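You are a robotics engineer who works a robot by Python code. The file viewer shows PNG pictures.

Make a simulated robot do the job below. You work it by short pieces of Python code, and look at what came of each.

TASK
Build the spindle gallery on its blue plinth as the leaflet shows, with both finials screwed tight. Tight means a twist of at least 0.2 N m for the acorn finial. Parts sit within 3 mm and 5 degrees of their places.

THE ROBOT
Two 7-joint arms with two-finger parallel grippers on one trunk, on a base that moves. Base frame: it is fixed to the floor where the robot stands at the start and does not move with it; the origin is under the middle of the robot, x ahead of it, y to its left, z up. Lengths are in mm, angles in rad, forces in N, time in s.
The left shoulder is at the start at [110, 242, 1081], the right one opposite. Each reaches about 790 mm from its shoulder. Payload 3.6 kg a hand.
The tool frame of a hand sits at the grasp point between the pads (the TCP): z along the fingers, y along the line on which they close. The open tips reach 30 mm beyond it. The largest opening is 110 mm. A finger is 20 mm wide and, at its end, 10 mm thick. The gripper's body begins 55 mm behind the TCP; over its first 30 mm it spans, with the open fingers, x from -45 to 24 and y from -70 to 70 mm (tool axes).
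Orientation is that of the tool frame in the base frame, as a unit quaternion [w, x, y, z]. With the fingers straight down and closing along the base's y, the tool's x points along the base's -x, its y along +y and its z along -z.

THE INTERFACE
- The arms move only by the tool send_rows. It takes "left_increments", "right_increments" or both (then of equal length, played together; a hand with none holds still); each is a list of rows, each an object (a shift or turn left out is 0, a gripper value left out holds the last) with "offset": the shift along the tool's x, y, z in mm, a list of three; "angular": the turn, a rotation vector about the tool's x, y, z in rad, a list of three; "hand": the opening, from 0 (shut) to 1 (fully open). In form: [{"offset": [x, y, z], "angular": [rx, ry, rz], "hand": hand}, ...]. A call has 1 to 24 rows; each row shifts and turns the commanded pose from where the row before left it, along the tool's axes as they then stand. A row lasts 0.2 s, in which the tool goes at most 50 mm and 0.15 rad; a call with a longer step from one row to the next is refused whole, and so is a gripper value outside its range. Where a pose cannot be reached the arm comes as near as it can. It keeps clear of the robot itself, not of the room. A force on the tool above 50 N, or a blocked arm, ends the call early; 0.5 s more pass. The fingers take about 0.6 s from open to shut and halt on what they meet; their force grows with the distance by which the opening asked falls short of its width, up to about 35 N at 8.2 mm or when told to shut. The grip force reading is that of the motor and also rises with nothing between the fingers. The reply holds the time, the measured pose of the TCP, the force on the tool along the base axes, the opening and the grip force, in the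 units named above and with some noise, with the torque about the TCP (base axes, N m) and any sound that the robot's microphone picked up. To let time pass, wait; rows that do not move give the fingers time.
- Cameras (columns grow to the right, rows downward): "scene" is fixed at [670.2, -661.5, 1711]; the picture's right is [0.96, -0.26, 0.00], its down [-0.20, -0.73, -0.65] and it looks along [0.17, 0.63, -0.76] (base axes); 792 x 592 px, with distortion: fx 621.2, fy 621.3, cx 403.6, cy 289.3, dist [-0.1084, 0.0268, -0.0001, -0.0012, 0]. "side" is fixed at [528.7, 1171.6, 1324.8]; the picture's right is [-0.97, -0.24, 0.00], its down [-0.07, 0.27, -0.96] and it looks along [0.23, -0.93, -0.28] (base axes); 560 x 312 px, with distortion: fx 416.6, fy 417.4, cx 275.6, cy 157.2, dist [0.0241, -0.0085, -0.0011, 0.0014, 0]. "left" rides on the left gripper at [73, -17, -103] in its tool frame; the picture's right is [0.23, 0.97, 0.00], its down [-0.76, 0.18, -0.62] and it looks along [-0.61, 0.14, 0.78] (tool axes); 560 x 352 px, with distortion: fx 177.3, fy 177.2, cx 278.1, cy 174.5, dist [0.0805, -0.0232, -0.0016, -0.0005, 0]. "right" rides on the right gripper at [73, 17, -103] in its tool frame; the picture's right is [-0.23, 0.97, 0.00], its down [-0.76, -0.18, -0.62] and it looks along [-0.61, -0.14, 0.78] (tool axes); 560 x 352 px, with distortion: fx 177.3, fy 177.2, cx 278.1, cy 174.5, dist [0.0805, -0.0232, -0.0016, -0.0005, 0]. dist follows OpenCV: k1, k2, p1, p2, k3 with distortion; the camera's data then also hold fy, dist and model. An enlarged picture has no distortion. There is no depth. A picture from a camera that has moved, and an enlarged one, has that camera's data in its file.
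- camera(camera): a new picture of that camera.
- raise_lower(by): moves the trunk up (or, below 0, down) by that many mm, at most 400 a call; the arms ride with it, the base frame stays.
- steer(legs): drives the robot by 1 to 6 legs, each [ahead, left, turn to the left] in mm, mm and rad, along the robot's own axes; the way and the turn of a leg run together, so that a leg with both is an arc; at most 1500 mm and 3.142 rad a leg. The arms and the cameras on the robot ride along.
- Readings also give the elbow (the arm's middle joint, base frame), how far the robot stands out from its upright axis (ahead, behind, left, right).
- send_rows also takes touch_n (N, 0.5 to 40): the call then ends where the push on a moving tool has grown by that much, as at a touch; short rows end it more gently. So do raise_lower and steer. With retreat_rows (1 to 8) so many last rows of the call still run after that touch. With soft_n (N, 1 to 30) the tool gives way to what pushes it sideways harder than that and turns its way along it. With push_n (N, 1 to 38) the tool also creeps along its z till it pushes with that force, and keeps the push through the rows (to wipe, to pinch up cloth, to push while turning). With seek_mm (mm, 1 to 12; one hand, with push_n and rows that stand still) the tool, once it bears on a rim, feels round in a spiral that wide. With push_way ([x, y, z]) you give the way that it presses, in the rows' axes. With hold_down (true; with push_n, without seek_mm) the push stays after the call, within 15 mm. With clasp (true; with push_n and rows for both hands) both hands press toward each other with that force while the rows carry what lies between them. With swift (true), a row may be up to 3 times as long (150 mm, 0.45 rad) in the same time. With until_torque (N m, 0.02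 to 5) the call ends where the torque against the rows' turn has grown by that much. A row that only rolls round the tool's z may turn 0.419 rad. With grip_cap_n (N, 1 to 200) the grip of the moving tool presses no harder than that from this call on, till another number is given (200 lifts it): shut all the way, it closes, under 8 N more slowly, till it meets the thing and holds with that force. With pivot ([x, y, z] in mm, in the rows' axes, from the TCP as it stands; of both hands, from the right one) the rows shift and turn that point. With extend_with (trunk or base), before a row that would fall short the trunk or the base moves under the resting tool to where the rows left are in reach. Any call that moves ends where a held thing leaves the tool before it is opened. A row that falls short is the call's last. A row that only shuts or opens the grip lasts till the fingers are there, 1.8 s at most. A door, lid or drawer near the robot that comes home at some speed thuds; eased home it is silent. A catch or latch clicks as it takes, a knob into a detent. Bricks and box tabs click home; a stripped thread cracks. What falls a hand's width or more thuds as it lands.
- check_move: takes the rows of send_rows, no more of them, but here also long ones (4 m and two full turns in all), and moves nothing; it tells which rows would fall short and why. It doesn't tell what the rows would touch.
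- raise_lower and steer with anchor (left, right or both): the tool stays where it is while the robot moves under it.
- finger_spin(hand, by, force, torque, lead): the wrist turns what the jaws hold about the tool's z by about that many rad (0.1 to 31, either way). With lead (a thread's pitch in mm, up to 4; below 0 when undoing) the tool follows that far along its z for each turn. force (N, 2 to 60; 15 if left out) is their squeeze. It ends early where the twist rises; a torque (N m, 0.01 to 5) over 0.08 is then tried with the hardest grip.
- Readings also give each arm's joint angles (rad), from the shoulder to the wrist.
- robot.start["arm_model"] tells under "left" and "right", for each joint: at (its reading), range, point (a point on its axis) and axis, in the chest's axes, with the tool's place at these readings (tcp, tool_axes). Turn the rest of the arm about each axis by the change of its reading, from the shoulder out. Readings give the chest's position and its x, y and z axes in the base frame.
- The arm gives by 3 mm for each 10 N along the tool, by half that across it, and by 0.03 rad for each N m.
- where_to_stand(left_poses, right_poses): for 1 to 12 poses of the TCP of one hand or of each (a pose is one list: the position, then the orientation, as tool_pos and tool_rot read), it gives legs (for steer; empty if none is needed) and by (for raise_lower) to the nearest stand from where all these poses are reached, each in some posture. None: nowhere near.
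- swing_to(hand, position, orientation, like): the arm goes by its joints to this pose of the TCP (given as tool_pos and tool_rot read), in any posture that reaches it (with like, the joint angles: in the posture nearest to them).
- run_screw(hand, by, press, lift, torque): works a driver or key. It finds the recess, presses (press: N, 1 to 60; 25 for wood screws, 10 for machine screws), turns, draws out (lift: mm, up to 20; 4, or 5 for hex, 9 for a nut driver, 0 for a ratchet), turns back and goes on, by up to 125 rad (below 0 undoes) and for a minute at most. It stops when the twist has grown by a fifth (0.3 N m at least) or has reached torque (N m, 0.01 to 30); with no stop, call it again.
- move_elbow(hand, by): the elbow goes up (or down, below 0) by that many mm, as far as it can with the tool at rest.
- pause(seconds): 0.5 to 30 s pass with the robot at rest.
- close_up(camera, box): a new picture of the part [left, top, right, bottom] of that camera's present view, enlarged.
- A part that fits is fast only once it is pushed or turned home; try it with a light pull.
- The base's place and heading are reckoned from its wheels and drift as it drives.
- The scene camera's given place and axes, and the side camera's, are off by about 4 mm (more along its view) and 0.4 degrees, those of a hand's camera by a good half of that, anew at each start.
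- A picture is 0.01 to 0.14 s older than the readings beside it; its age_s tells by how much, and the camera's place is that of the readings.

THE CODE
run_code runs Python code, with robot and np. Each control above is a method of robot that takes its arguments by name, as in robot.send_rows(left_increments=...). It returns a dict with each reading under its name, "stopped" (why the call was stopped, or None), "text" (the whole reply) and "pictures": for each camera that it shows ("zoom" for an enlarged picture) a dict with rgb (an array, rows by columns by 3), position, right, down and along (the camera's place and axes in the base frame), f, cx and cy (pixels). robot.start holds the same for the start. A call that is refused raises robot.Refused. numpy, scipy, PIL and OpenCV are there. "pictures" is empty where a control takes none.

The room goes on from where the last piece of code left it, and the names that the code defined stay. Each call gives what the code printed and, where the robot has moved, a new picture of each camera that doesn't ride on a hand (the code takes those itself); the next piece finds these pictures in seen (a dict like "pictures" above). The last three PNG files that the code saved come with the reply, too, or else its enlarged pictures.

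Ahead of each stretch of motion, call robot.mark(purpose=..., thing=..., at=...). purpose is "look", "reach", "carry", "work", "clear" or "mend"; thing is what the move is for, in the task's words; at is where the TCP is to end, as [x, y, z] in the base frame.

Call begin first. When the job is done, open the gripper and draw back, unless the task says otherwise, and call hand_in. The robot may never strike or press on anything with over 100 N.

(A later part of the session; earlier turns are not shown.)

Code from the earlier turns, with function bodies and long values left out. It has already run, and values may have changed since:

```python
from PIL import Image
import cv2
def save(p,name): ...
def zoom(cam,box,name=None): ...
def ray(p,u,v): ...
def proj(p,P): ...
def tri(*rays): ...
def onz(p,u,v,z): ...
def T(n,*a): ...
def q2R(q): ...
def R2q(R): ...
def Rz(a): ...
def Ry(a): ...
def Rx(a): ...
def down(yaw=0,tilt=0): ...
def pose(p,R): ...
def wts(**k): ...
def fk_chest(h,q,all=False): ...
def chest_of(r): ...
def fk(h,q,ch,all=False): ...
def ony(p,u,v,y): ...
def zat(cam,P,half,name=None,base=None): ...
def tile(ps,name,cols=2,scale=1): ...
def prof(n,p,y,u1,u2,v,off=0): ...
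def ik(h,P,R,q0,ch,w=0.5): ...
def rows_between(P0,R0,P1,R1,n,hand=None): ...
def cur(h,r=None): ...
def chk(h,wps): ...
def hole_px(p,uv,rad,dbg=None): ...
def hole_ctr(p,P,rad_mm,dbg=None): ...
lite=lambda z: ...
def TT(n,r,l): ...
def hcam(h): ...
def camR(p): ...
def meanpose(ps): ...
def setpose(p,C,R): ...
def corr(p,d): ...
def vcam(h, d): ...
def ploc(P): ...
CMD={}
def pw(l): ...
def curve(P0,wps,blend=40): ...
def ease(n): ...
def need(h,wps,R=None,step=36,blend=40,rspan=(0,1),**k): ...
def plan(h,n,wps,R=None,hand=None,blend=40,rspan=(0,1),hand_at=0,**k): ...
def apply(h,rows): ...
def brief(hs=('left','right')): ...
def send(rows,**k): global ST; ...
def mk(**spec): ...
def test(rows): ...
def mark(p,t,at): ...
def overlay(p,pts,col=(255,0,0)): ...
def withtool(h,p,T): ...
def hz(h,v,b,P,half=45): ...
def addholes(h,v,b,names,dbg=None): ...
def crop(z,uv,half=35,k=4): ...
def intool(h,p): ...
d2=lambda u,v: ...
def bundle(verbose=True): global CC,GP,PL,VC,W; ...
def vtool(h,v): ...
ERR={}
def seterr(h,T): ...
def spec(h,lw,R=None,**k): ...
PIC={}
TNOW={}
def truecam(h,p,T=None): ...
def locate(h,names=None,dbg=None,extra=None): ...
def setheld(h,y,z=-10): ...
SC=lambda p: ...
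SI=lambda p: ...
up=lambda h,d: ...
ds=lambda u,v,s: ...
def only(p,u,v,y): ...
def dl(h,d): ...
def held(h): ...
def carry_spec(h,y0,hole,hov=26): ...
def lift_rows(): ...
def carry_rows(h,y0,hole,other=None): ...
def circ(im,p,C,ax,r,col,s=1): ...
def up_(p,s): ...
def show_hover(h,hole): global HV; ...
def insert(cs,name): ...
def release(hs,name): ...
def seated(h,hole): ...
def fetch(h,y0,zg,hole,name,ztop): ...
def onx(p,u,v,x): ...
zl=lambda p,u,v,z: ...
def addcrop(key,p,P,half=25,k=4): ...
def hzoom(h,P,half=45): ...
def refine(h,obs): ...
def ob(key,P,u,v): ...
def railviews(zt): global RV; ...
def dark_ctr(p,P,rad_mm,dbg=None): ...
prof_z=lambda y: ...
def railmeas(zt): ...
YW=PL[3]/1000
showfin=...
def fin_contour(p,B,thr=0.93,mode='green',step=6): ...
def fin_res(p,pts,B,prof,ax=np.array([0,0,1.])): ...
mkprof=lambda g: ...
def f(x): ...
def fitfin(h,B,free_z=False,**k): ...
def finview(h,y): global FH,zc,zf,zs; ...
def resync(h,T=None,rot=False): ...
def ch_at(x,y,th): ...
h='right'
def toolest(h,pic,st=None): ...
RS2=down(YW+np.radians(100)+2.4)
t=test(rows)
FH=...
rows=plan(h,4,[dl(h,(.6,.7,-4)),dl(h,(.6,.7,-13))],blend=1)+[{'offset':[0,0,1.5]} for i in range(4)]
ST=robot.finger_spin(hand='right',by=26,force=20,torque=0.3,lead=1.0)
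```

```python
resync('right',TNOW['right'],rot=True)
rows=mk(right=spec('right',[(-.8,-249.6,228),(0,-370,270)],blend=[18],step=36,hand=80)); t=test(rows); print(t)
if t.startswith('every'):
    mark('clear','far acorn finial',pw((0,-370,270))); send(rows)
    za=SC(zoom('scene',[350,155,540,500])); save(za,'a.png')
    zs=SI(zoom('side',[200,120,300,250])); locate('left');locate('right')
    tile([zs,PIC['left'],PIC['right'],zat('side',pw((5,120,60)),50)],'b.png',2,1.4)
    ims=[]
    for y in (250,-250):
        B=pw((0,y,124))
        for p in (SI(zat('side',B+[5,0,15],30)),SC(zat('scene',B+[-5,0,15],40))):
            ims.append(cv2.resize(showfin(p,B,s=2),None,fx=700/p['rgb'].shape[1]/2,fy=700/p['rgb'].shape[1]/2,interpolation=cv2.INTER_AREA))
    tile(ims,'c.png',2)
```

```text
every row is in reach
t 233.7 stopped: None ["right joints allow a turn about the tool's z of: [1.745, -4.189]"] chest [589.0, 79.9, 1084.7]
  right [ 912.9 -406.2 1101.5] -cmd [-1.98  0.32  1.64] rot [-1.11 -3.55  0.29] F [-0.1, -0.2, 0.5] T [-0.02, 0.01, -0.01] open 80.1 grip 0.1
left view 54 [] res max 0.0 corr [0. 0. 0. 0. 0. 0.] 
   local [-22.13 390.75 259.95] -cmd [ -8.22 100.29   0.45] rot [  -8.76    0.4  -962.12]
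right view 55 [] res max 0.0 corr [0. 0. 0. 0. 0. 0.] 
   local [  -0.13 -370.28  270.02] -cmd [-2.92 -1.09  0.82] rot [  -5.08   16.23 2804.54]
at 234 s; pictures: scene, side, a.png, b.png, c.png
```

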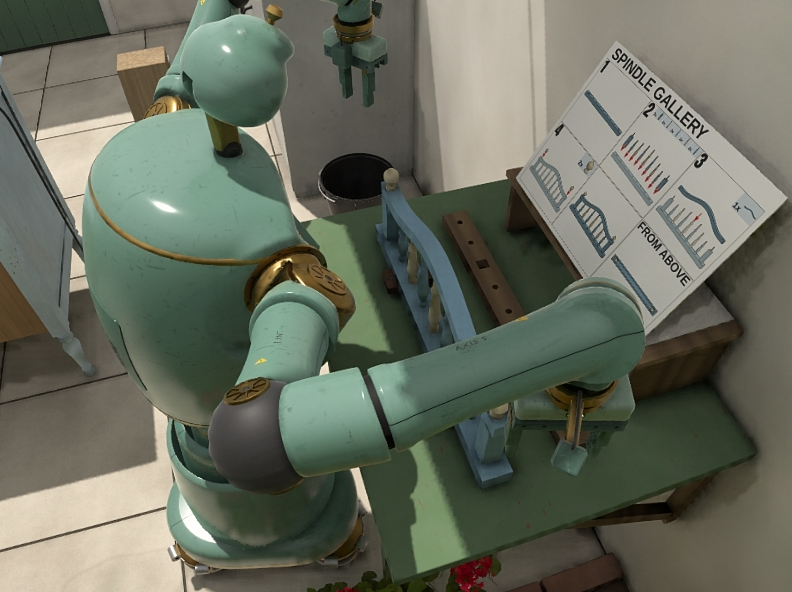

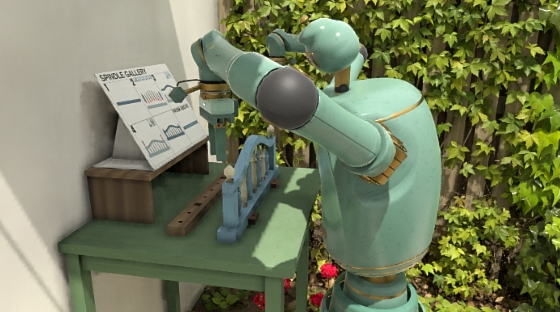

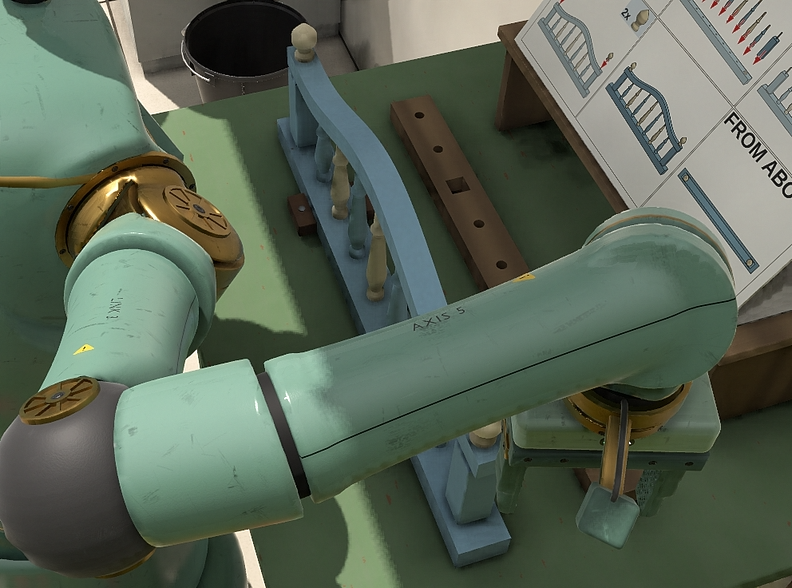

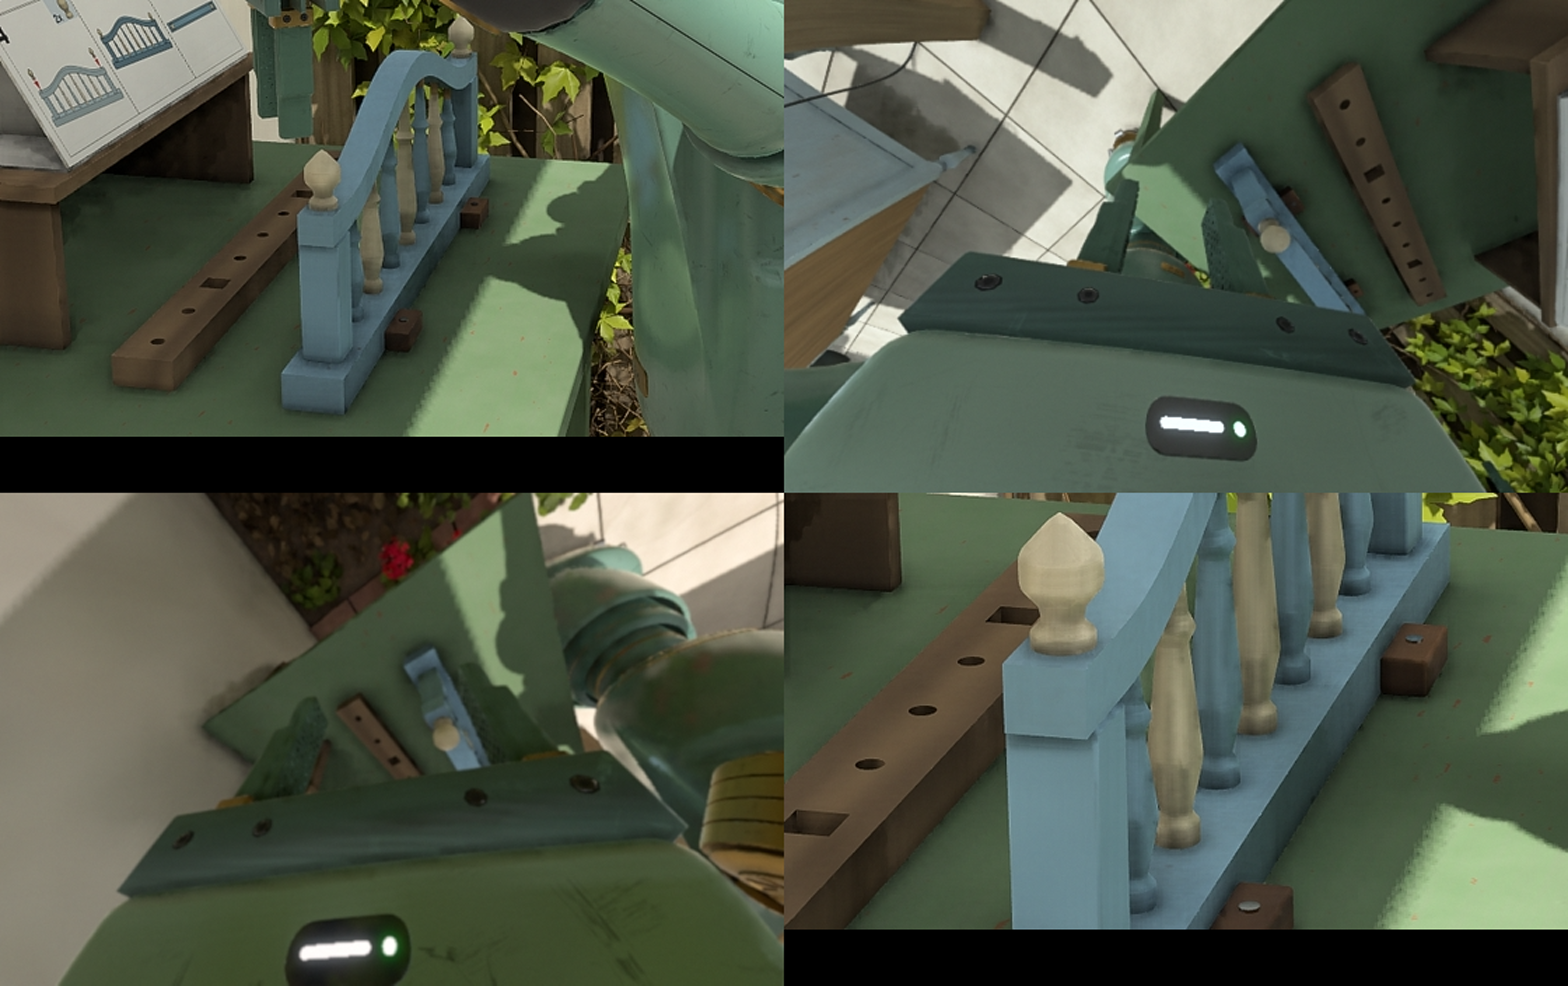

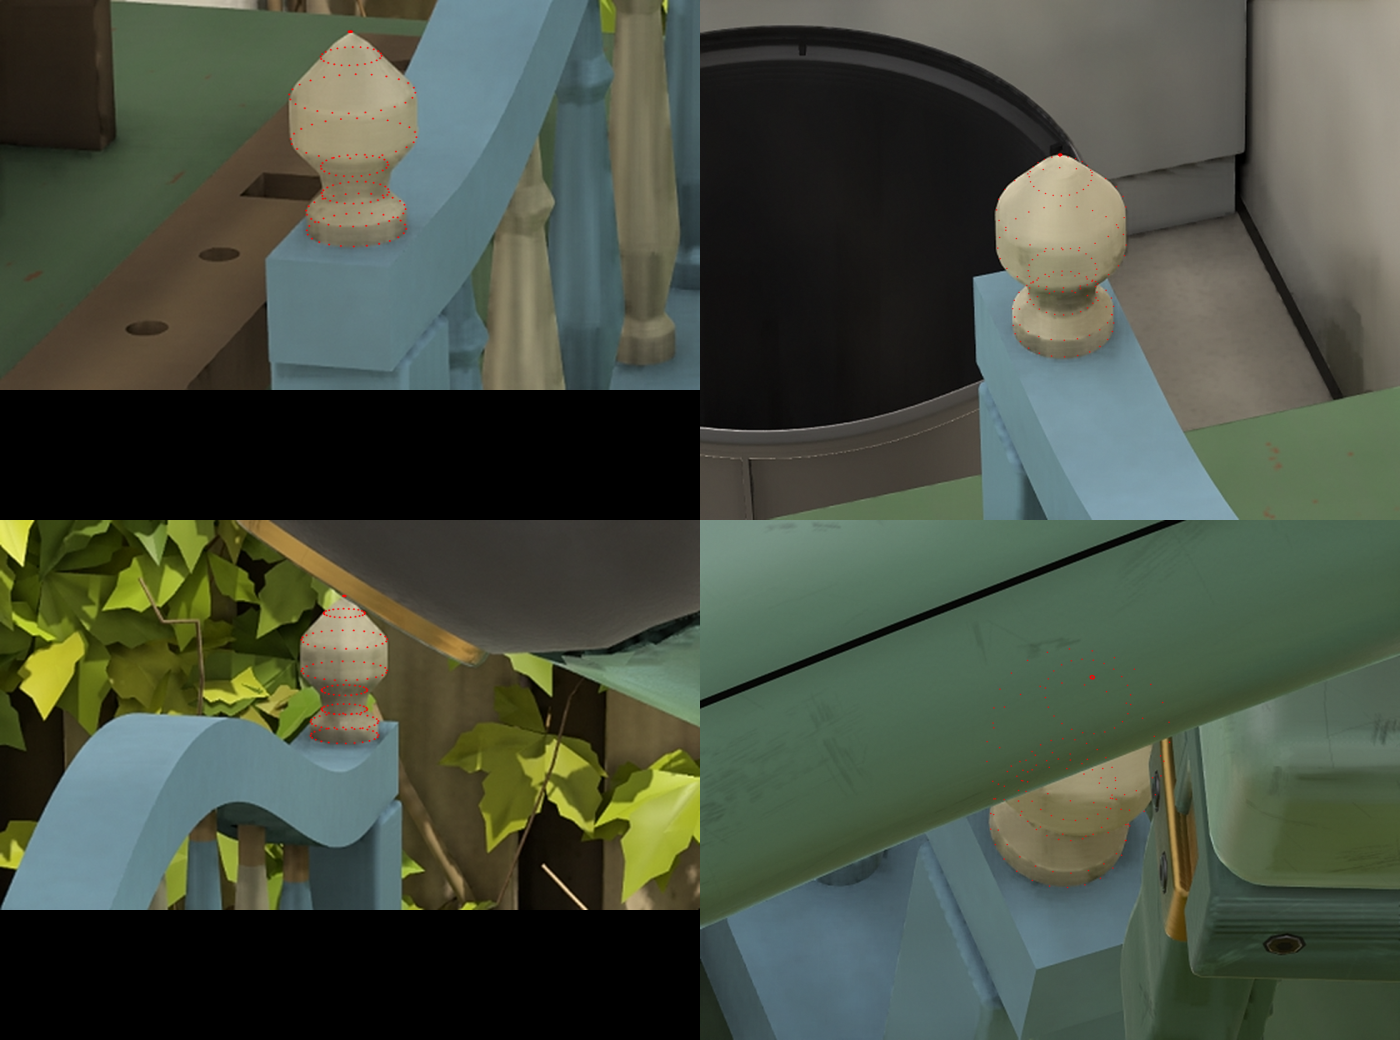

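Request:
hand_in()

```text
Handed in.
```

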